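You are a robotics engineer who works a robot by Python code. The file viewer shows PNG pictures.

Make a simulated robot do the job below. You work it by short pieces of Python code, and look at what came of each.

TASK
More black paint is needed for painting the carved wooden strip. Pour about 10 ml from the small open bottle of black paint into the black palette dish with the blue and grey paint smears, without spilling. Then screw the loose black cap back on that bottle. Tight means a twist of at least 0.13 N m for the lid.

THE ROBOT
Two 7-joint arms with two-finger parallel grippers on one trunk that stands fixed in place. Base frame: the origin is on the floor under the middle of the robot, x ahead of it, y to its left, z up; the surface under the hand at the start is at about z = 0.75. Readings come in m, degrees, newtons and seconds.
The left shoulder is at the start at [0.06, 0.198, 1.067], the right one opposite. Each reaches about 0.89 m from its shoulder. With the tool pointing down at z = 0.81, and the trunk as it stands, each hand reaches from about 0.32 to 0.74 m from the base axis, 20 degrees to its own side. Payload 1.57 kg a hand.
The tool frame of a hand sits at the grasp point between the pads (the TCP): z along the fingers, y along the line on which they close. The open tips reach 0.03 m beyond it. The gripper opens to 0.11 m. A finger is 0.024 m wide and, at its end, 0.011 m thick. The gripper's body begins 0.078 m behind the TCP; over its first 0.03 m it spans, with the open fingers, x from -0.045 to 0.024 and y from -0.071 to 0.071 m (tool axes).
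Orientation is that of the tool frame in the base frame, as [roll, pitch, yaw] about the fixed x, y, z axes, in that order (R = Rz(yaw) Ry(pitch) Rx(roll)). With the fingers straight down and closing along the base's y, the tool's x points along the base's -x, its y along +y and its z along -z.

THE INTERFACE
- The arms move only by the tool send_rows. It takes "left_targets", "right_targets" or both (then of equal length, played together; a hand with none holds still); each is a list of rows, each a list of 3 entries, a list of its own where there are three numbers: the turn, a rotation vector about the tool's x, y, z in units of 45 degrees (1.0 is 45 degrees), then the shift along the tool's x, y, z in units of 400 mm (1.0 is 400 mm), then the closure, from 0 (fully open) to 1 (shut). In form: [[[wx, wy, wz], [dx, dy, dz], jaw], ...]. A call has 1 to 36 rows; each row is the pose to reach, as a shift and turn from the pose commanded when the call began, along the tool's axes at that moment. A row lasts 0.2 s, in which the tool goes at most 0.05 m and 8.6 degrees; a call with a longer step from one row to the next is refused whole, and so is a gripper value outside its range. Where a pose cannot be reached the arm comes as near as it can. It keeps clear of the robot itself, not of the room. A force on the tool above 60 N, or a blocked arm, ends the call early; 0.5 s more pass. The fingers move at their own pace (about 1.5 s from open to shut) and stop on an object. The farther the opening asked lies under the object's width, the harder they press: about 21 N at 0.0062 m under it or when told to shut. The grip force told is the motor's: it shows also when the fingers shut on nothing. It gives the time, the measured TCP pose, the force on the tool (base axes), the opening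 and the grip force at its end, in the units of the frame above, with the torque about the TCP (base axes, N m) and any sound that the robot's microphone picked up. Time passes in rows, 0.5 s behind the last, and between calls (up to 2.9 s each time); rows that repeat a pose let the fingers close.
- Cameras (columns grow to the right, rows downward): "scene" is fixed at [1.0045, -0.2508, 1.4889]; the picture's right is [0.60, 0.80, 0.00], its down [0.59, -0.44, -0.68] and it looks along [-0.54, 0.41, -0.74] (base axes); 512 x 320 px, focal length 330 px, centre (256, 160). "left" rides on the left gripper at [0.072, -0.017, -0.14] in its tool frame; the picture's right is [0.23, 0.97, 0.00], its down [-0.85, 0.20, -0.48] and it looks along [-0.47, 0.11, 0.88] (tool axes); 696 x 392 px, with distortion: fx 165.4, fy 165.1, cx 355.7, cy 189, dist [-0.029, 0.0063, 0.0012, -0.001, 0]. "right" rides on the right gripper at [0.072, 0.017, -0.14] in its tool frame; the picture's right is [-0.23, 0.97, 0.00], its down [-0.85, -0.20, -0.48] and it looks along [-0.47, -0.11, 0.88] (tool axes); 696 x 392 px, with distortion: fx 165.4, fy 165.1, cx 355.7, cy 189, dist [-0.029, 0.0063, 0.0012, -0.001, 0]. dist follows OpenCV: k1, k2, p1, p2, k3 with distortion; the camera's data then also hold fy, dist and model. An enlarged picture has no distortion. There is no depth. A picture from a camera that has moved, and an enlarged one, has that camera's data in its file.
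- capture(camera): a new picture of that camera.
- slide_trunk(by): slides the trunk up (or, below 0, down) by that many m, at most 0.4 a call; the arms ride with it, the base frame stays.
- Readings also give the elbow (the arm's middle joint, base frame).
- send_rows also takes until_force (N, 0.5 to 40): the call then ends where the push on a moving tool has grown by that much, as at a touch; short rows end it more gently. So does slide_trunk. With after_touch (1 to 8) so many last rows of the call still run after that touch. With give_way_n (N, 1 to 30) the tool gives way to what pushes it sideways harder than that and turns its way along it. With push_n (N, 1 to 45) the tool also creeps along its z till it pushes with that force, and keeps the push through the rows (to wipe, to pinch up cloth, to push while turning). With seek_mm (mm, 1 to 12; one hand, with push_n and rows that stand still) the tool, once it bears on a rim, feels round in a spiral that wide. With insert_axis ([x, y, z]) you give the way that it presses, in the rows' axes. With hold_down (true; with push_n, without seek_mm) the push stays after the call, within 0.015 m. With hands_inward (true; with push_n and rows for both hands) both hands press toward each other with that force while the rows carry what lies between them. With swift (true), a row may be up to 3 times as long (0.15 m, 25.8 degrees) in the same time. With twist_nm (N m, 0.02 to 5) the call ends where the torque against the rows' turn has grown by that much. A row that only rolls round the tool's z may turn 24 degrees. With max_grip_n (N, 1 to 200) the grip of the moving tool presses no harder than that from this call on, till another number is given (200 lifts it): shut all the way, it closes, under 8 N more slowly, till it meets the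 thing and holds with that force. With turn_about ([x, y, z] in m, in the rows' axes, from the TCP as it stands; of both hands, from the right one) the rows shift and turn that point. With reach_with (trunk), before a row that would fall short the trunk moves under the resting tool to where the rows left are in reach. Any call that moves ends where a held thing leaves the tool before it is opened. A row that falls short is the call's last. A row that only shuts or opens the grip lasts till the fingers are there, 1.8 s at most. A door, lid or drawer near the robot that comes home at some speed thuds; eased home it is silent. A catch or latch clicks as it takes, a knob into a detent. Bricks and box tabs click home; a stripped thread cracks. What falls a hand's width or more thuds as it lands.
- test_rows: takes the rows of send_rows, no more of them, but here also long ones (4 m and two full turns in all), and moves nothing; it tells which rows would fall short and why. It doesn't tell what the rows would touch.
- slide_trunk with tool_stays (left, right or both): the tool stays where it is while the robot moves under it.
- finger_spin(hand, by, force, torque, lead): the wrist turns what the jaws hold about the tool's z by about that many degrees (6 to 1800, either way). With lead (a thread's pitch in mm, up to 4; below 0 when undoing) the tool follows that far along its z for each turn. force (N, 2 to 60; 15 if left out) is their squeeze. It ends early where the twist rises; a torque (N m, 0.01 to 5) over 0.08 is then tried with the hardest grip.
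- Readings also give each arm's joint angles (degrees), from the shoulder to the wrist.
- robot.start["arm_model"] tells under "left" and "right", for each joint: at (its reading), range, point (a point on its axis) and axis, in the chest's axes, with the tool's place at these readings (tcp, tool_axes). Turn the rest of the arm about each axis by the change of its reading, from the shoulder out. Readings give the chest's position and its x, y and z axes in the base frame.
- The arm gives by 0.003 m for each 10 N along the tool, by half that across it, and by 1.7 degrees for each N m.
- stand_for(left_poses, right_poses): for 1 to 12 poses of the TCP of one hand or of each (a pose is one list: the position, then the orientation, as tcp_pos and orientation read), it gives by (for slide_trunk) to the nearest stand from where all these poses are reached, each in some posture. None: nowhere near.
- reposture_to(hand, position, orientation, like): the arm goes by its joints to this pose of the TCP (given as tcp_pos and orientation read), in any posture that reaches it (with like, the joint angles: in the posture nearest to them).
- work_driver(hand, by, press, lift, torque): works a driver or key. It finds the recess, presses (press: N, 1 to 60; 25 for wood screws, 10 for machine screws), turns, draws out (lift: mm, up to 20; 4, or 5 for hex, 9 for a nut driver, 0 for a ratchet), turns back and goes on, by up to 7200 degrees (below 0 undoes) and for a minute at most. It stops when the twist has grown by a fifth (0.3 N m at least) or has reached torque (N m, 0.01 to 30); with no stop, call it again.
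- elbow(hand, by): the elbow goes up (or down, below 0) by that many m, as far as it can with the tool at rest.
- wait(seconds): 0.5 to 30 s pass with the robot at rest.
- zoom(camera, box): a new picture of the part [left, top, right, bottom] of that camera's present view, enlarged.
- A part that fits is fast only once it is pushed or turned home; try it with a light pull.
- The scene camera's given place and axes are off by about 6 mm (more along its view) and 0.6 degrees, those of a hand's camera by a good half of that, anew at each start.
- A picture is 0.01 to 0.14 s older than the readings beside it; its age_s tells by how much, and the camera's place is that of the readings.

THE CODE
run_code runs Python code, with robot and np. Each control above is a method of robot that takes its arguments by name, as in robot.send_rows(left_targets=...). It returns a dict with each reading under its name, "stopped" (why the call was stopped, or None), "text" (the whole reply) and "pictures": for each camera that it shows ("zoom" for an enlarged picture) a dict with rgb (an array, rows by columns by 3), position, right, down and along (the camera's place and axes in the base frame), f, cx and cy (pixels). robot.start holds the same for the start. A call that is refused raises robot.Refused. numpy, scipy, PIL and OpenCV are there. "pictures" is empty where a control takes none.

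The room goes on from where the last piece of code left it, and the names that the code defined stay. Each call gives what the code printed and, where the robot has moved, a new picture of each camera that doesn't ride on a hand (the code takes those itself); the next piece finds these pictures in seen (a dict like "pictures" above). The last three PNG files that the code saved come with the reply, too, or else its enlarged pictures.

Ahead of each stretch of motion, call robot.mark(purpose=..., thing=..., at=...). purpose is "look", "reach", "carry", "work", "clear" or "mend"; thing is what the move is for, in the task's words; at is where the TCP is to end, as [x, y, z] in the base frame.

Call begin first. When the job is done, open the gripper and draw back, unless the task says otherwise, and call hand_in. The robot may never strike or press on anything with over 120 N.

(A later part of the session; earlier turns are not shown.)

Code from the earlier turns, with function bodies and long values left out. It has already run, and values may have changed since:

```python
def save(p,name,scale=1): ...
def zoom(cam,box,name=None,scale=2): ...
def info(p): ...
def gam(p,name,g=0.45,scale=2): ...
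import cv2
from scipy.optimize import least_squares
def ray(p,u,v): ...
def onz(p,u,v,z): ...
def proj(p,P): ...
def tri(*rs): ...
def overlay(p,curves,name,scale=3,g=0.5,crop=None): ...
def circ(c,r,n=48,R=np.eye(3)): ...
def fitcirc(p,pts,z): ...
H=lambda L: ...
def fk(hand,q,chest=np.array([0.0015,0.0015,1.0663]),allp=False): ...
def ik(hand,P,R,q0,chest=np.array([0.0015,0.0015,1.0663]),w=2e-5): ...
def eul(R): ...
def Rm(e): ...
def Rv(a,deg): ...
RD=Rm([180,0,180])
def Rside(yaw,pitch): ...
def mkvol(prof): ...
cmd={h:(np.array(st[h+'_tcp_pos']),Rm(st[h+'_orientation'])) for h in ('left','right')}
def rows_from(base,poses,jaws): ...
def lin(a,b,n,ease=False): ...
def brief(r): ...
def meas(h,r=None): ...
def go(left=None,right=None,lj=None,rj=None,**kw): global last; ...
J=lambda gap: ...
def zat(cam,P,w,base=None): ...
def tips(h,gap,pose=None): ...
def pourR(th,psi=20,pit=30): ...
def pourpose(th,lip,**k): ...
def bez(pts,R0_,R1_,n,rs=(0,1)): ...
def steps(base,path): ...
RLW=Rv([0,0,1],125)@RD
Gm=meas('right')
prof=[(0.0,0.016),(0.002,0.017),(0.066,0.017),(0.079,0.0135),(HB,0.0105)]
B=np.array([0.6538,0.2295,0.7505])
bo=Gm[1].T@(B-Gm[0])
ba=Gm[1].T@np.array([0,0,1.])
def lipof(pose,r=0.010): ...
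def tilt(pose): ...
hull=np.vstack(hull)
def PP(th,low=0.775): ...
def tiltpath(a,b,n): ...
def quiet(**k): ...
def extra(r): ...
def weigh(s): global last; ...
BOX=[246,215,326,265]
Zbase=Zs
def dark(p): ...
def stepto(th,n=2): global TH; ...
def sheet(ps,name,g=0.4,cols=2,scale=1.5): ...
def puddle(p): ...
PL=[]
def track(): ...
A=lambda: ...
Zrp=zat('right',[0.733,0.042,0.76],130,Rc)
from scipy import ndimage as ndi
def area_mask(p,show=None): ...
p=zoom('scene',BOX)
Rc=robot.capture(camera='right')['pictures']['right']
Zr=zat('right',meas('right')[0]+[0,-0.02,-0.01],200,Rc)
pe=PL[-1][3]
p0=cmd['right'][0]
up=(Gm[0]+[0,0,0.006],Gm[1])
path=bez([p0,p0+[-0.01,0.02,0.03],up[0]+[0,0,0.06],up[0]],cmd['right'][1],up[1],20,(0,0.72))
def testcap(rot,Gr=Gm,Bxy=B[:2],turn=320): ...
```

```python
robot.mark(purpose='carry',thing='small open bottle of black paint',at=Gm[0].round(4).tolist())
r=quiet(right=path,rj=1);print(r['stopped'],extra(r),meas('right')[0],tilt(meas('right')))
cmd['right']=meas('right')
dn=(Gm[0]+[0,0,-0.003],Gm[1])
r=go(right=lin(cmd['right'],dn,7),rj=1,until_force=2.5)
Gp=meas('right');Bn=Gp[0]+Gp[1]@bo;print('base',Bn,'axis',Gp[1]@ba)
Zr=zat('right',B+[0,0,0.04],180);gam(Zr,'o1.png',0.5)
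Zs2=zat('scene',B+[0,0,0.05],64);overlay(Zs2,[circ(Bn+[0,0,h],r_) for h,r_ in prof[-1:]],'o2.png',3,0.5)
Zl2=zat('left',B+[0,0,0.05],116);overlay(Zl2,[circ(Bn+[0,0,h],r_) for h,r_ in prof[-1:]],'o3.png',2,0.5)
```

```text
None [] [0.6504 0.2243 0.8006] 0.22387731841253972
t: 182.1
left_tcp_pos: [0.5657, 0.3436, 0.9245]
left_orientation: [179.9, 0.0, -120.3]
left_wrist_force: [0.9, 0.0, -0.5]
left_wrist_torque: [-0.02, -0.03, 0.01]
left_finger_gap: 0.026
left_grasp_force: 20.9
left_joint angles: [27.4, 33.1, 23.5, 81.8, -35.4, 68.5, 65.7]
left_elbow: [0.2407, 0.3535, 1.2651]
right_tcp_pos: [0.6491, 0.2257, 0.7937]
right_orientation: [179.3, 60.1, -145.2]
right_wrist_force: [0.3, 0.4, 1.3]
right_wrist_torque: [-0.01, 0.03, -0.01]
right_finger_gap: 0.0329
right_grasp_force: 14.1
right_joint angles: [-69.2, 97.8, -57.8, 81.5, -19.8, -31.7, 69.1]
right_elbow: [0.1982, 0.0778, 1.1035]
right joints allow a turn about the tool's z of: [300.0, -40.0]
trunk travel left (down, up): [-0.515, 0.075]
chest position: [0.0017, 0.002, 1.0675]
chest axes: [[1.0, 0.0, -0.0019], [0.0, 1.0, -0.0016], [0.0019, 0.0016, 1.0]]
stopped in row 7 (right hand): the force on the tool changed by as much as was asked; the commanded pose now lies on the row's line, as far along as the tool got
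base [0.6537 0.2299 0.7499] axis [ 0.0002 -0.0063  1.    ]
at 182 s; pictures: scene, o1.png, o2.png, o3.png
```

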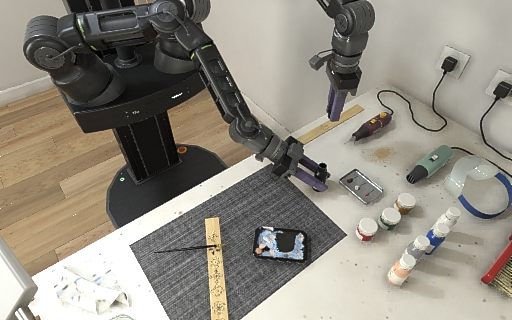

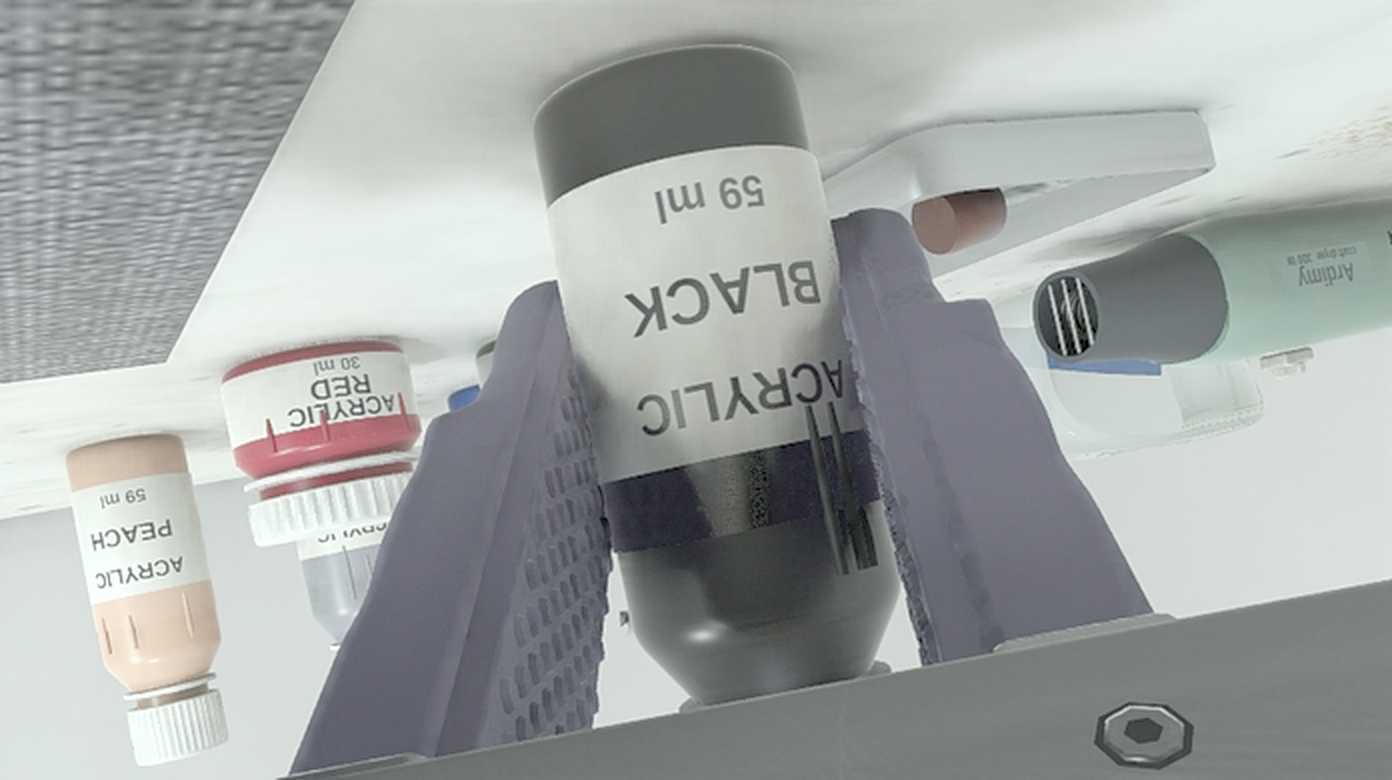

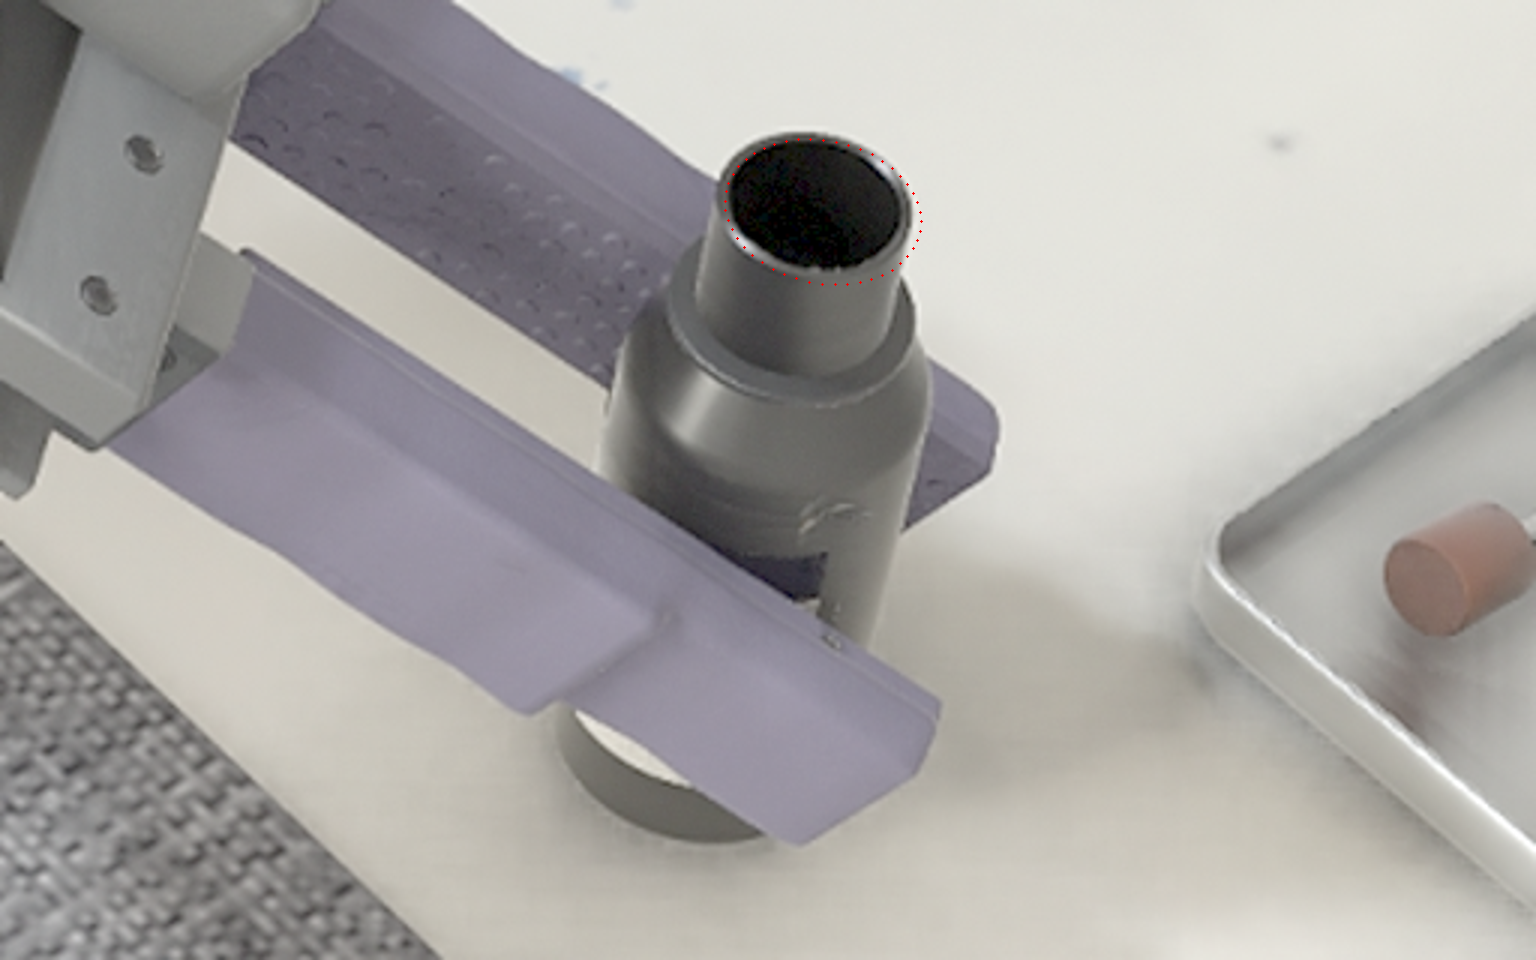

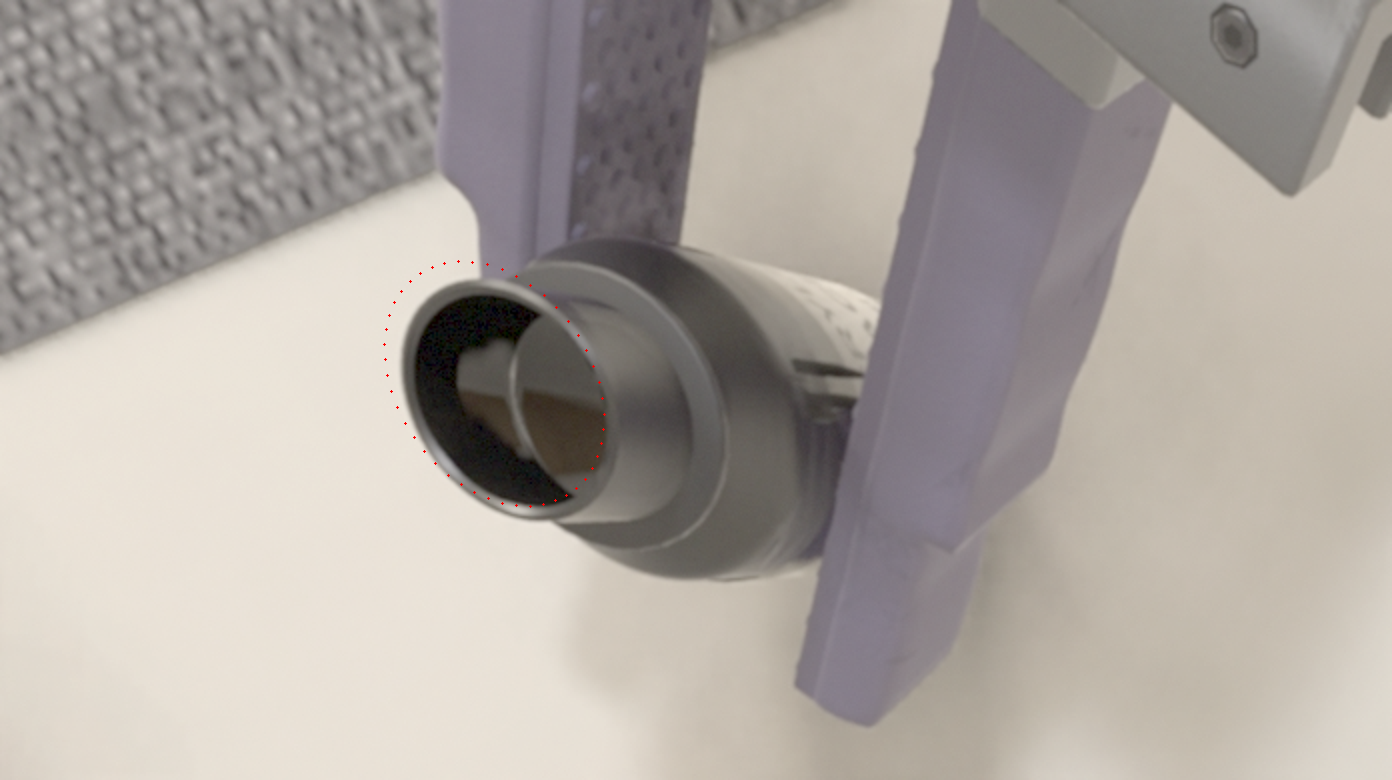

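```python
cmd['left']=meas('left');p0=cmd['left'][0]
N=np.array([0.6535,0.2297])
e=(np.array([*N,0.897]),RLW)
lp=bez([p0,[0.62,0.275,0.925],[*N,0.918],e[0]],cmd['left'][1],e[1],14,(0,0.95))
print(steps(cmd['left'],lp))
t=robot.test_rows(left_targets=rows_from(cmd['left'],lp,1));print(t['text'])
if 'every row is in reach' in t['text']:
    robot.mark(purpose='carry',thing='loose black cap',at=[0.6535,0.2297,0.866])
    r=go(left=lp,lj=1)
    Zl3=zat('left',[*N,0.85],100);gam(Zl3,'o1.png',0.5);print(info(Zl3))
    Zs3=zat('scene',[*N,0.85],48);gam(Zs3,'o2.png',0.5,3);print(info(Zs3))
```

```text
(np.float64(0.0155), np.float64(6.96))
every row is in reach
t: 185.3
left_tcp_pos: [0.653, 0.2312, 0.8978]
left_orientation: [-179.8, 0.0, -55.1]
left_wrist_force: [0.0, -0.5, -0.4]
left_wrist_torque: [0.01, 0.02, 0.01]
left_finger_gap: 0.026
left_grasp_force: 20.6
left_joint angles: [6.5, 52.0, 12.4, 58.9, -31.5, 72.7, 136.4]
left_elbow: [0.324, 0.2749, 1.2114]
right_tcp_pos: [0.6492, 0.2257, 0.7937]
right_orientation: [179.4, 60.1, -145.2]
right_wrist_force: [0.4, 1.1, 1.0]
right_wrist_torque: [0.01, -0.01, 0.0]
right_finger_gap: 0.0329
right_grasp_force: 14.2
right_joint angles: [-69.3, 97.7, -57.8, 81.5, -19.9, -31.7, 69.1]
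right_elbow: [0.1982, 0.0778, 1.1035]
left joints allow a turn about the tool's z of: [310.0, -40.0]
trunk travel left (down, up): [-0.515, 0.075]
chest position: [0.0021, 0.0018, 1.0669]
chest axes: [[1.0, 0.0, -0.0023], [0.0, 1.0, -0.0014], [0.0023, 0.0014, 1.0]]
{'position': [0.7073, 0.1805, 1.0375], 'right': [-0.6685, -0.7437, -0.0035], 'down': [-0.6553, 0.5869, 0.4756], 'along': [-0.3516, 0.3202, -0.8797], 'f': 1141.5, 'cx': 345.5, 'cy': 341.0, 'age_s': 0.061}
{'position': [1.0045, -0.2508, 1.4889], 'right': [0.5991, 0.8006, 0.0], 'down': [0.59, -0.4415, -0.676], 'along': [-0.5412, 0.405, -0.7369], 'f': 3525.8, 'cx': -458.7, 'cy': 106.7, 'age_s': 0.09}
at 186 s; pictures: scene, o1.png, o2.png
```

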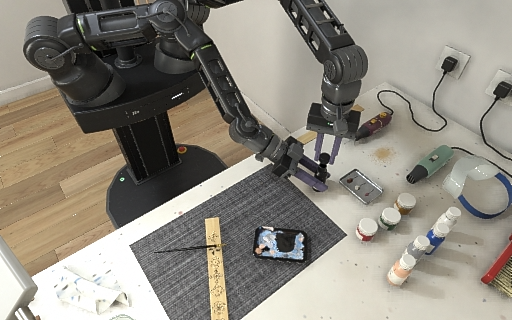

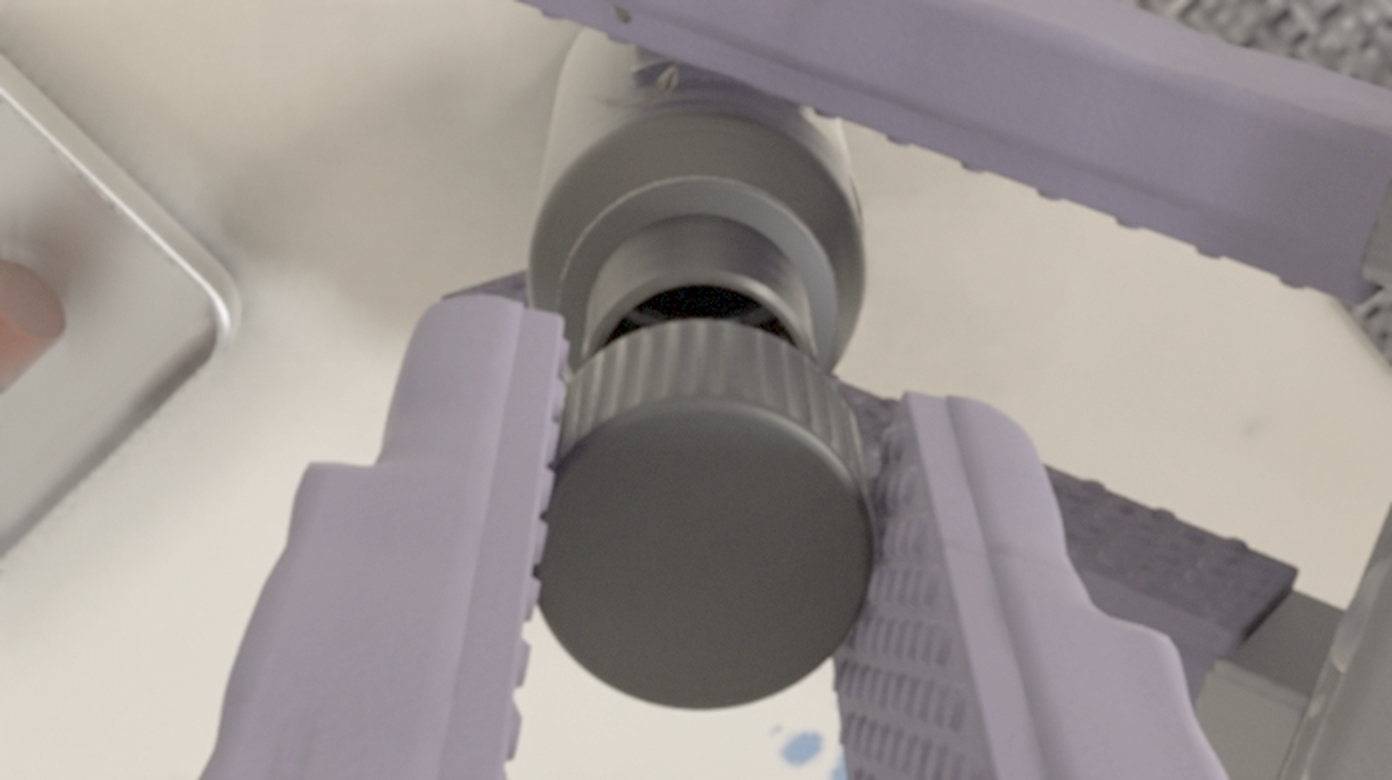

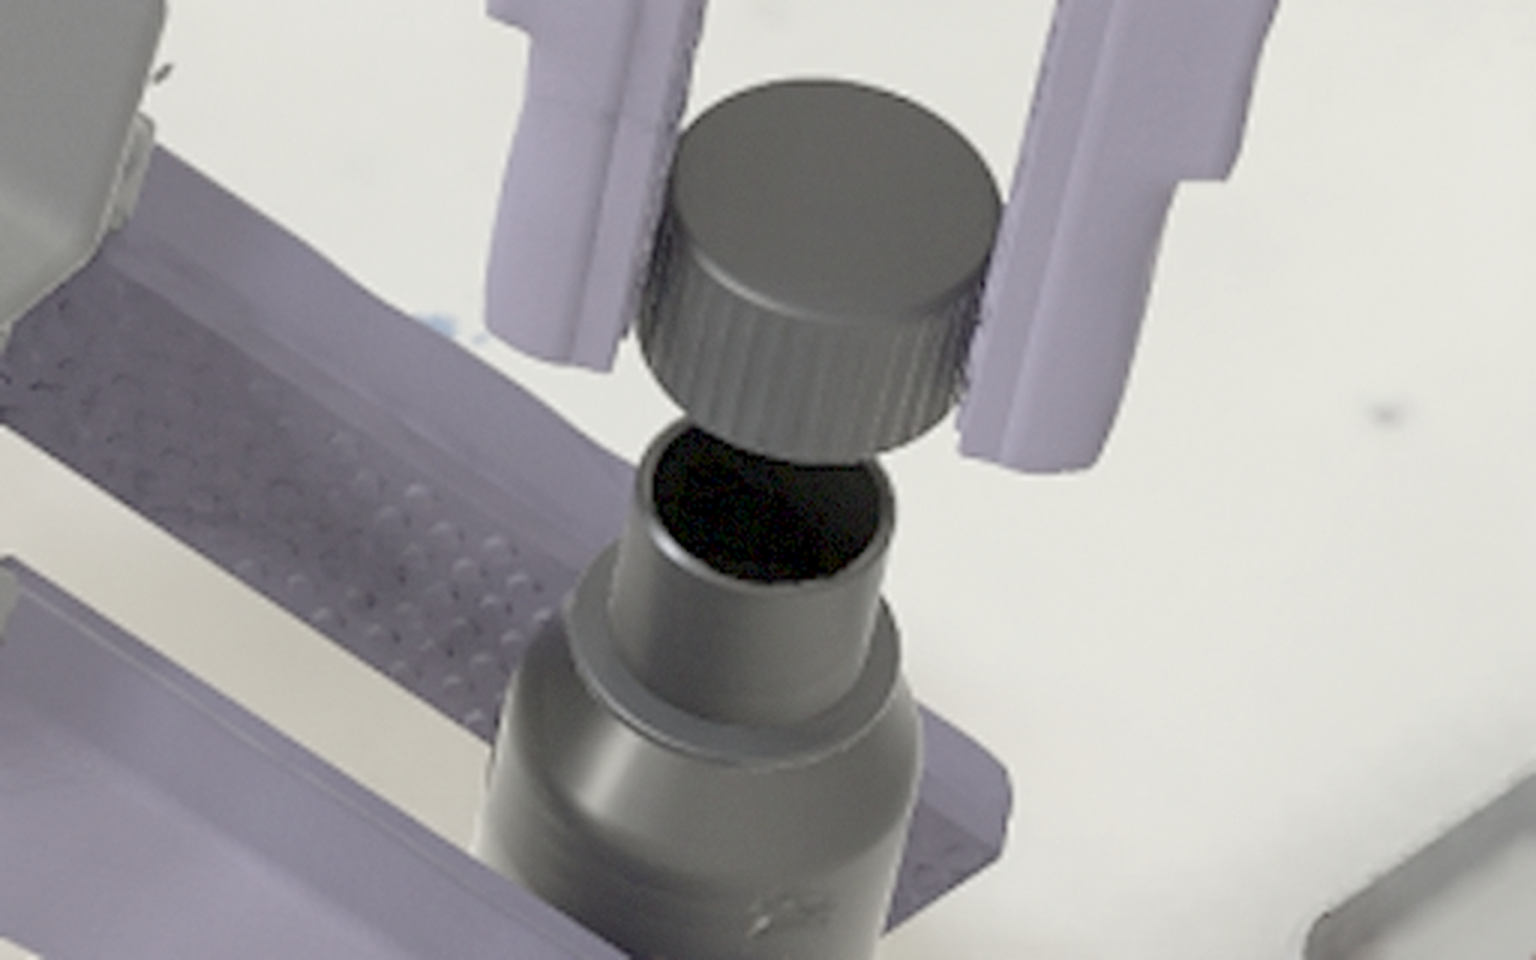

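```python
def fitc(p,pts,z,r):
    P=np.array([onz(p,u,v,z) for u,v in pts]);c0=fitcirc(p,pts,z)[0]
    f=least_squares(lambda q:np.hypot(P[:,0]-q[0],P[:,1]-q[1])-r,N);return f.x
T=lambda L:[(u/3,v/3) for u,v in L]
Lm=H([(610,325),(650,293),(700,281),(750,292),(790,323)]);Sm=T([(636,492),(645,455),(670,425),(895,505),(885,545),(840,582),(778,594),(715,582),(660,545),(884,465)])
Lcb=H([(575,376),(610,343),(655,324),(703,318),(750,325),(795,345),(832,380)]);Scb=T([(635,320),(650,375),(700,428),(760,456),(820,464),(880,456),(935,428),(962,392)])
Lct=H([(535,550),(873,545),(703,709),(703,396),(585,662),(823,661),(585,441),(823,441)]);Sct=T([(670,185),(1003,222),(822,78),(850,322),(720,107),(950,122),(720,277),(960,293)])
for zm in (0.844,0.846,0.848):
    print('mouth',zm,'L',fitc(Zl3,Lm,zm,0.0105),'S',fitcirc(Zs3,Sm,zm)[0])
for z in (0.863,0.865,0.867):
    print('cap bottom',z,'L',fitc(Zl3,Lcb,z,0.0133),'S',fitcirc(Zs3,Scb,z)[0])
for z in (0.880,0.882,0.884):
    print('cap top',z,'L',fitcirc(Zl3,Lct,z)[0],'S',fitcirc(Zs3,Sct,z)[0])
print(meas('left'))
```

```text
mouth 0.844 L [0.6513 0.2305] S [0.6511 0.2316 0.0105]
mouth 0.846 L [0.6518 0.2301] S [0.6522 0.2301 0.0105]
mouth 0.848 L [0.6523 0.2297] S [0.6533 0.2286 0.0104]
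cap bottom 0.863 L [0.6517 0.2301] S [0.6512 0.2315 0.0132]
cap bottom 0.865 L [0.6522 0.2297] S [0.6524 0.23   0.0132]
cap bottom 0.867 L [0.6527 0.2292] S [0.6535 0.2285 0.0131]
cap top 0.88 L [0.6517 0.2299 0.013 ] S [0.6516 0.2315 0.0131]
cap top 0.882 L [0.6524 0.2293 0.0128] S [0.6528 0.2299 0.0131]
cap top 0.884 L [0.6531 0.2286 0.0127] S [0.6539 0.2283 0.013 ]
(array([0.653 , 0.2312, 0.8978]), array([[ 0.5721, -0.8201,  0.0029],
       [-0.8202, -0.5721,  0.002 ],
       [ 0.    , -0.0035, -1.    ]]))
at 186 s; pictures: none, as the robot has not moved
```

```python
cmd['left']=meas('left');P,R=cmd['left']
lp=[(P+[-0.0002,0.0004,-d/1000],R) for d in (4,8,12,16,19,22,25,27,29,31,32.5,34,35.5,37,38.5)]
robot.mark(purpose='carry',thing='loose black cap',at=(P+[0,0,-0.033]).round(4).tolist())
r=go(left=lp,lj=1,until_force=3)
Zl4=zat('left',[*N,0.84],100);gam(Zl4,'o1.png',0.5)
Zs4=zat('scene',[*N,0.83],48);gam(Zs4,'o2.png',0.5,3)
```

```text
t: 187.5
left_tcp_pos: [0.6531, 0.2295, 0.88]
left_orientation: [-179.8, -0.1, -55.1]
left_wrist_force: [0.6, 0.0, 0.1]
left_wrist_torque: [0.01, -0.02, -0.01]
left_finger_gap: 0.026
left_grasp_force: 21.3
left_joint angles: [6.9, 52.9, 11.7, 60.0, -31.5, 70.4, 136.6]
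left_elbow: [0.3256, 0.2789, 1.203]
right_tcp_pos: [0.6492, 0.2256, 0.7937]
right_orientation: [179.5, 60.1, -145.4]
right_wrist_force: [0.6, 0.0, 0.7]
right_wrist_torque: [0.02, 0.0, 0.0]
right_finger_gap: 0.0329
right_grasp_force: 15.3
right_joint angles: [-69.2, 97.7, -57.8, 81.5, -19.9, -31.7, 69.1]
right_elbow: [0.1982, 0.0778, 1.1035]
left joints allow a turn about the tool's z of: [310.0, -40.0]
trunk travel left (down, up): [-0.514, 0.076]
chest position: [0.002, 0.0017, 1.0669]
chest axes: [[1.0, 0.0, -0.0022], [0.0, 1.0, -0.0013], [0.0022, 0.0013, 1.0]]
stopped in row 7 (left hand): the force on the tool changed by as much as was asked; the commanded pose now lies on the row's line, as far along as the tool got
at 188 s; pictures: scene, o1.png, o2.png
```

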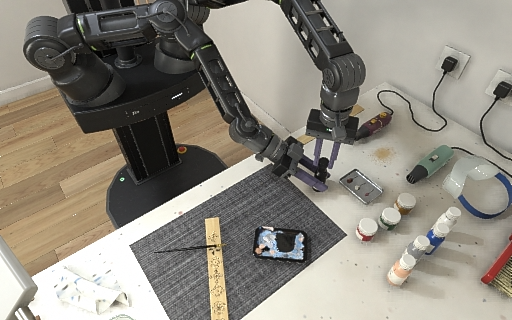

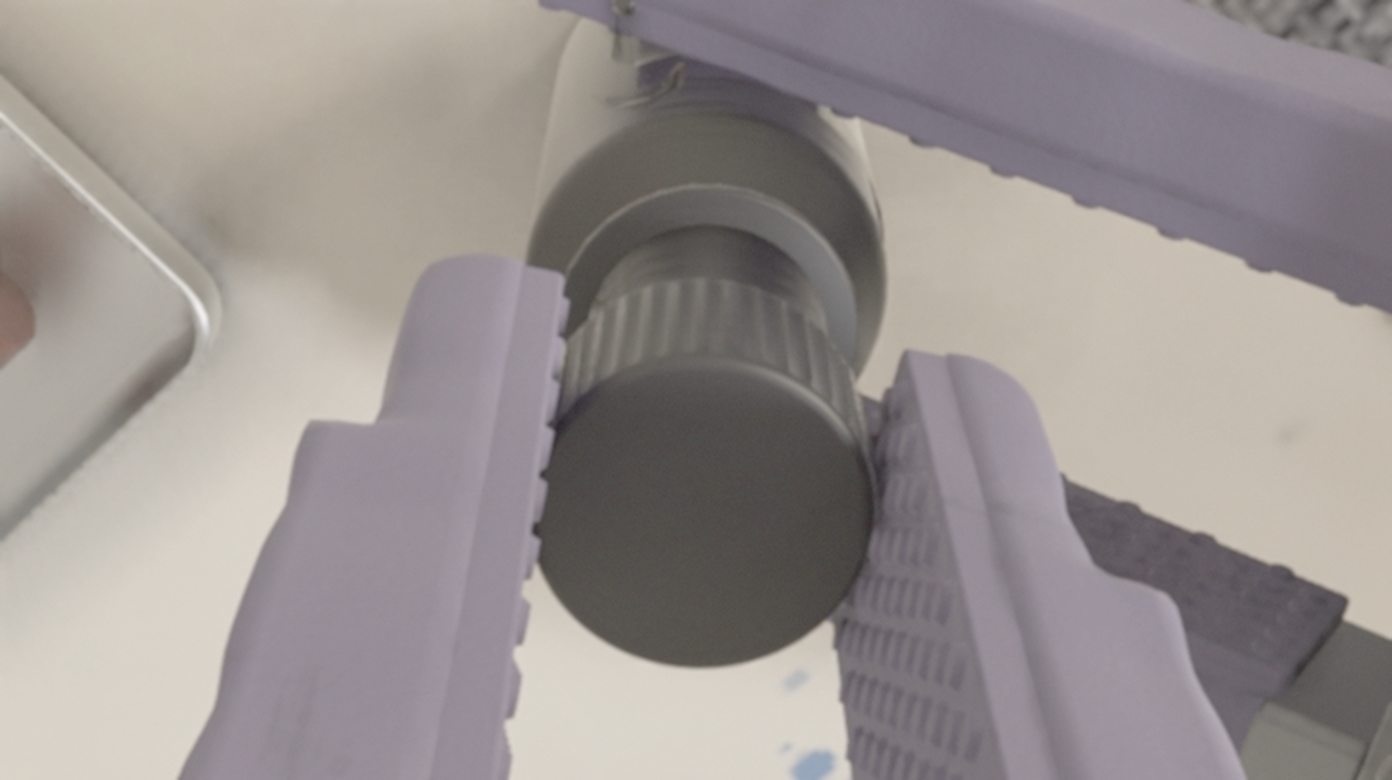

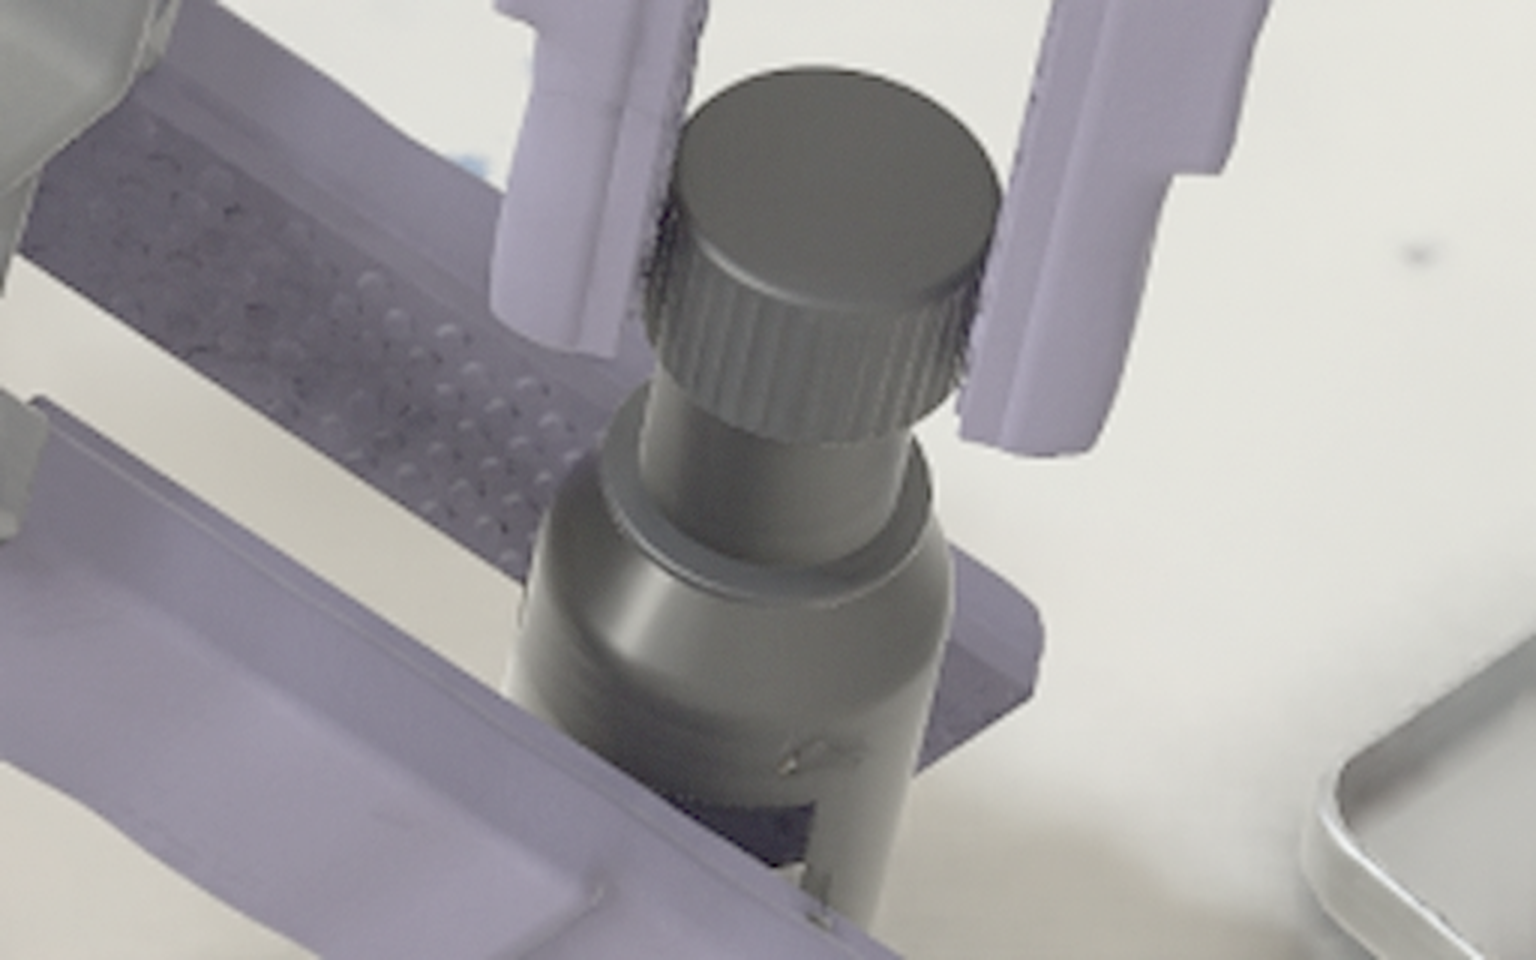

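```python
Lct4=H([(535,508),(874,503),(703,667),(703,354),(585,620),(823,619),(585,399),(823,399)])
Lcol4=H([(572,262),(600,225),(650,194),(713,183),(775,196),(825,230),(852,282)])
Sct4=T([(676,170),(1002,210),(822,65),(850,310),(722,96),(950,110),(722,264),(960,280)])
Scol4=T([(600,462),(612,518),(660,572),(720,598),(790,605),(860,590),(912,548),(932,495)])
print('L cap',fitcirc(Zl4,Lct4,0.8633)[0],'collar',fitcirc(Zl4,Lcol4,0.8285)[0])
print('S cap',fitcirc(Zs4,Sct4,0.8633)[0],'collar',fitcirc(Zs4,Scol4,0.8285)[0])
cmd['left']=meas('left');P,R=cmd['left']
sh=np.array([-0.0005,0.0019,0])
robot.mark(purpose='mend',thing='loose black cap',at=(P+sh).round(4).tolist())
r=quiet(left=[(P+sh*0.5+[0,0,0.0005],R),(P+sh+[0,0,0.0005],R)],lj=1);brief(r)
Zl5=zat('left',[*N,0.84],100);gam(Zl5,'o1.png',0.5)
Zs5=zat('scene',[*N,0.83],48);gam(Zs5,'o2.png',0.5,3)
```

```text
L cap [0.6523 0.2292 0.0129] collar [0.6533 0.2278 0.0135]
S cap [0.6521 0.2312 0.0131] collar [0.6523 0.2297 0.0135]
stopped: None t 188.4
left [0.6507, 0.2317, 0.879] [-179.7, -0.1, -55.2] F [-0.1, 0.5, 0.8] T [0.02, 0.0, 0.02] gap 0.026 grip 21.1 q [7.0, 52.5, 11.7, 60.7, -31.5, 70.1, 136.5]
right [0.6491, 0.2256, 0.7937] [179.5, 60.1, -145.3] F [-0.3, 0.5, 0.4] T [-0.06, 0.0, -0.02] gap 0.0329 grip 15.0 q [-69.3, 97.8, -57.8, 81.5, -19.9, -31.6, 69.1]
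chest [0.002, 0.0017, 1.067]
at 188 s; pictures: scene, o1.png, o2.png
```

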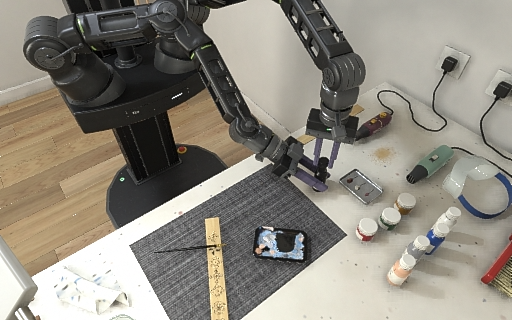

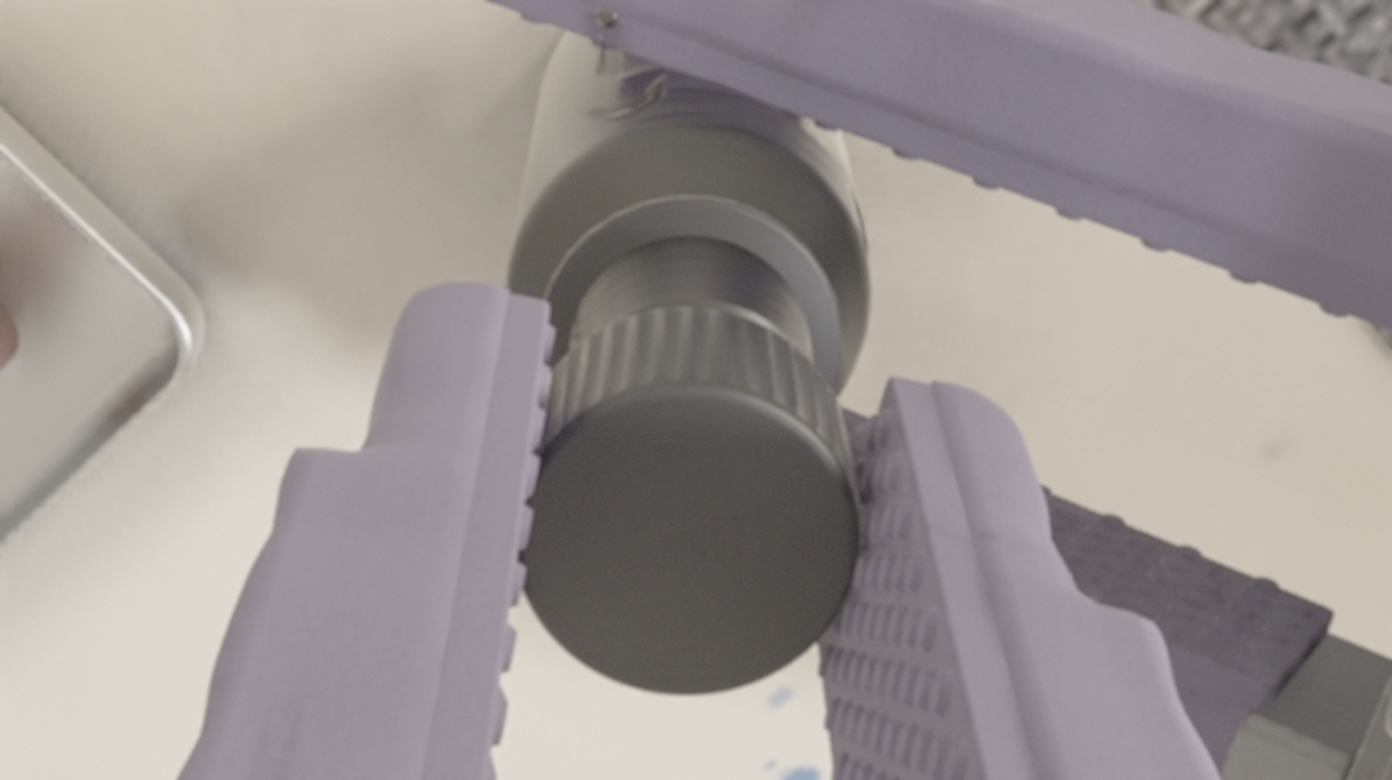

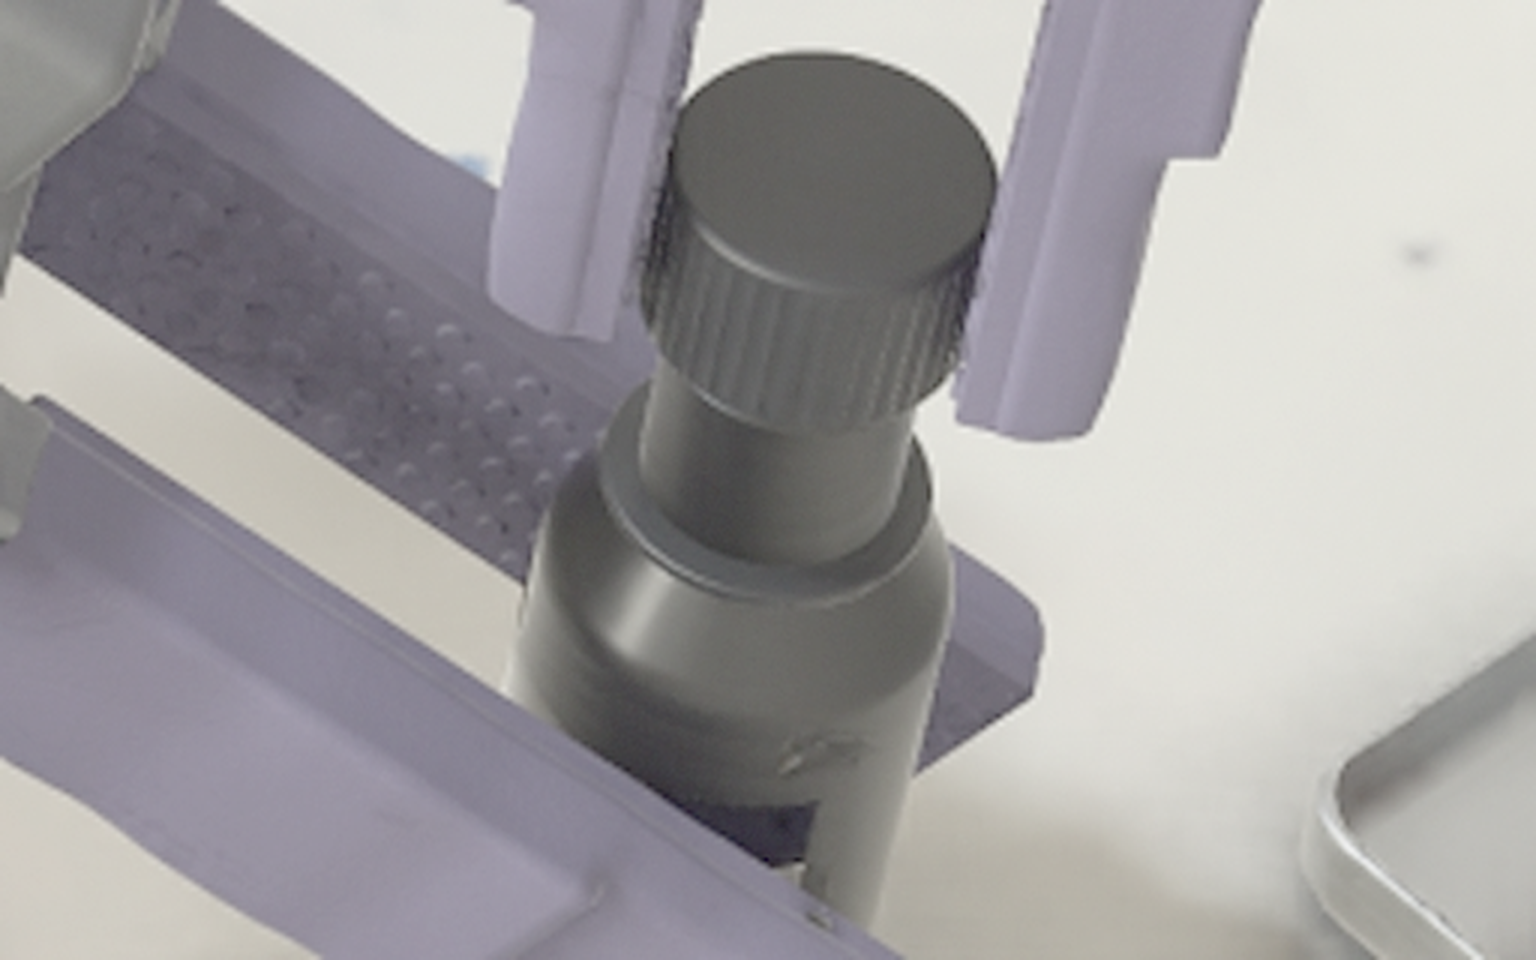

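```python
def edgefit(p,pts,z,arcs=None,r=None,w=0.0006):
    g=cv2.GaussianBlur((np.asarray(p['rgb']).astype(np.float32)/255)**0.5,(0,0),0.8)
    q=fitcirc(p,pts,z)[0]
    P0=np.array([onz(p,u,v,z) for u,v in pts])[:,:2]
    az=np.arctan2(p['position'][1]-q[1],p['position'][0]-q[0])
    for it in range(2):
        out=[]
        for a in az+np.radians(arcs):
            rr=q[2]+np.linspace(-w,w,41);P=np.c_[q[0]+rr*np.cos(a),q[1]+rr*np.sin(a),0*rr+z];uv=proj(p,P)-0.5
            v=np.array([ndi.map_coordinates(g[...,c],[uv[:,1],uv[:,0]],order=3) for c in range(3)]).T
            i=np.argmax(np.linalg.norm(np.gradient(v,axis=0),axis=1))
            if 0<i<40: out.append(P[i,:2])
        out=np.array(out)
        f=least_squares(lambda x:np.r_[np.hypot(*(out-x[:2]).T)-(r or x[2]),1e-3*(x[2]-(r or x[2]))],q,loss='cauchy',f_scale=0.0001,x_scale=1e-3,gtol=1e-15);q=f.x
        if r:q[2]=r
    return q
Lct5=H([(521,535),(859,530),(688,694),(688,381),(570,647),(808,646),(570,426),(808,426)])
Lcol5=H([(553,275),(582,236),(632,205),(695,194),(757,207),(807,241),(834,293)])
Sct5=T([(672,155),(998,195),(818,50),(846,293),(718,81),(946,95),(718,248),(956,264)])
near=np.arange(-60,61,4);far=np.arange(100,261,5)
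for name,Lp,Lc_,Lo,Sp,Sc in (('touch',Zl4,Lct4,Lcol4,Zs4,Sct4),('now',Zl5,Lct5,Lcol5,Zs5,Sct5)):
    lo=edgefit(Lp,Lo,0.8285,near,0.0135);so=edgefit(Sp,Scol4,0.8285,np.r_[np.arange(-120,-79,3),np.arange(80,121,3),near])
    print(name,'collar',lo,so)
    for z in (0.862,0.863,0.864,0.865,0.866):
        l=edgefit(Lp,Lc_,z,far);s=edgefit(Sp,Sc,z,far)
        print('  ',z,'L',((l-lo)[:2]*1e3).round(2),round(l[2]*1e3,2),'S',((s-so)[:2]*1e3).round(2),round(s[2]*1e3,2))
```

```text
touch collar [0.6528 0.2278 0.0135] [0.6526 0.2298 0.0136]
   0.862 L [-0.91  2.04] 13.19 S [-1.33  2.31] 13.15
   0.863 L [-0.56  1.73] 13.11 S [-0.77  1.54] 13.13
   0.864 L [-0.21  1.41] 13.03 S [-0.2   0.77] 13.11
   0.865 L [0.15 1.09] 12.94 S [0.36 0.  ] 13.09
   0.866 L [0.5  0.78] 12.86 S [ 0.92 -0.77] 13.07
now collar [0.6533 0.2298 0.0135] [0.6525 0.2298 0.0136]
   0.862 L [-2.71  2.7 ] 13.21 S [-2.72  3.26] 13.11
   0.863 L [-2.36  2.39] 13.13 S [-2.16  2.49] 13.09
   0.864 L [-2.01  2.07] 13.04 S [-1.59  1.72] 13.07
   0.865 L [-1.66  1.76] 12.96 S [-1.02  0.94] 13.05
   0.866 L [-1.3   1.44] 12.87 S [-0.45  0.17] 13.03
at 188 s; pictures: none, as the robot has not moved
```

```python
cmd['left']=meas('left');P,R=cmd['left']
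sh=np.array([0.0022,-0.0024,0])
robot.mark(purpose='carry',thing='loose black cap',at=(P+sh+[0,0,-0.014]).round(4).tolist())
lp=[(P+sh*0.7,R),(P+sh,R)]+[(P+sh+[0,0,-d/1000],R) for d in (0.7,1.7,3,5,7.5,10,12,13.5,15,16.5,18,19.5)]
r=go(left=lp,lj=1,until_force=3)
Zl6=zat('left',[*N,0.835],100);gam(Zl6,'o1.png',0.5)
Zs6=zat('scene',[*N,0.83],48);gam(Zs6,'o2.png',0.5,3)
```

```text
t: 191.0
left_tcp_pos: [0.6549, 0.2283, 0.8689]
left_orientation: [180.0, 0.1, -55.1]
left_wrist_force: [0.0, 0.4, -0.5]
left_wrist_torque: [0.02, 0.1, 0.01]
left_finger_gap: 0.026
left_grasp_force: 20.8
left_joint angles: [6.8, 54.2, 11.2, 59.5, -31.5, 69.7, 136.6]
left_elbow: [0.3294, 0.271, 1.1987]
right_tcp_pos: [0.6492, 0.2256, 0.7937]
right_orientation: [179.5, 60.2, -145.2]
right_wrist_force: [-0.4, 0.4, 0.2]
right_wrist_torque: [-0.01, -0.04, -0.02]
right_finger_gap: 0.0329
right_grasp_force: 14.8
right_joint angles: [-69.3, 97.9, -57.8, 81.5, -19.6, -31.7, 69.0]
right_elbow: [0.1949, 0.0805, 1.1017]
left joints allow a turn about the tool's z of: [320.0, -40.0]
trunk travel left (down, up): [-0.515, 0.075]
chest position: [0.002, 0.0017, 1.0669]
chest axes: [[1.0, 0.0, -0.0022], [0.0, 1.0, -0.0013], [0.0022, 0.0013, 1.0]]
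stopped in row 10 (left hand): the force on the tool changed by as much as was asked; the commanded pose now lies on the row's line, as far along as the tool got
at 191 s; pictures: scene, o1.png, o2.png
```

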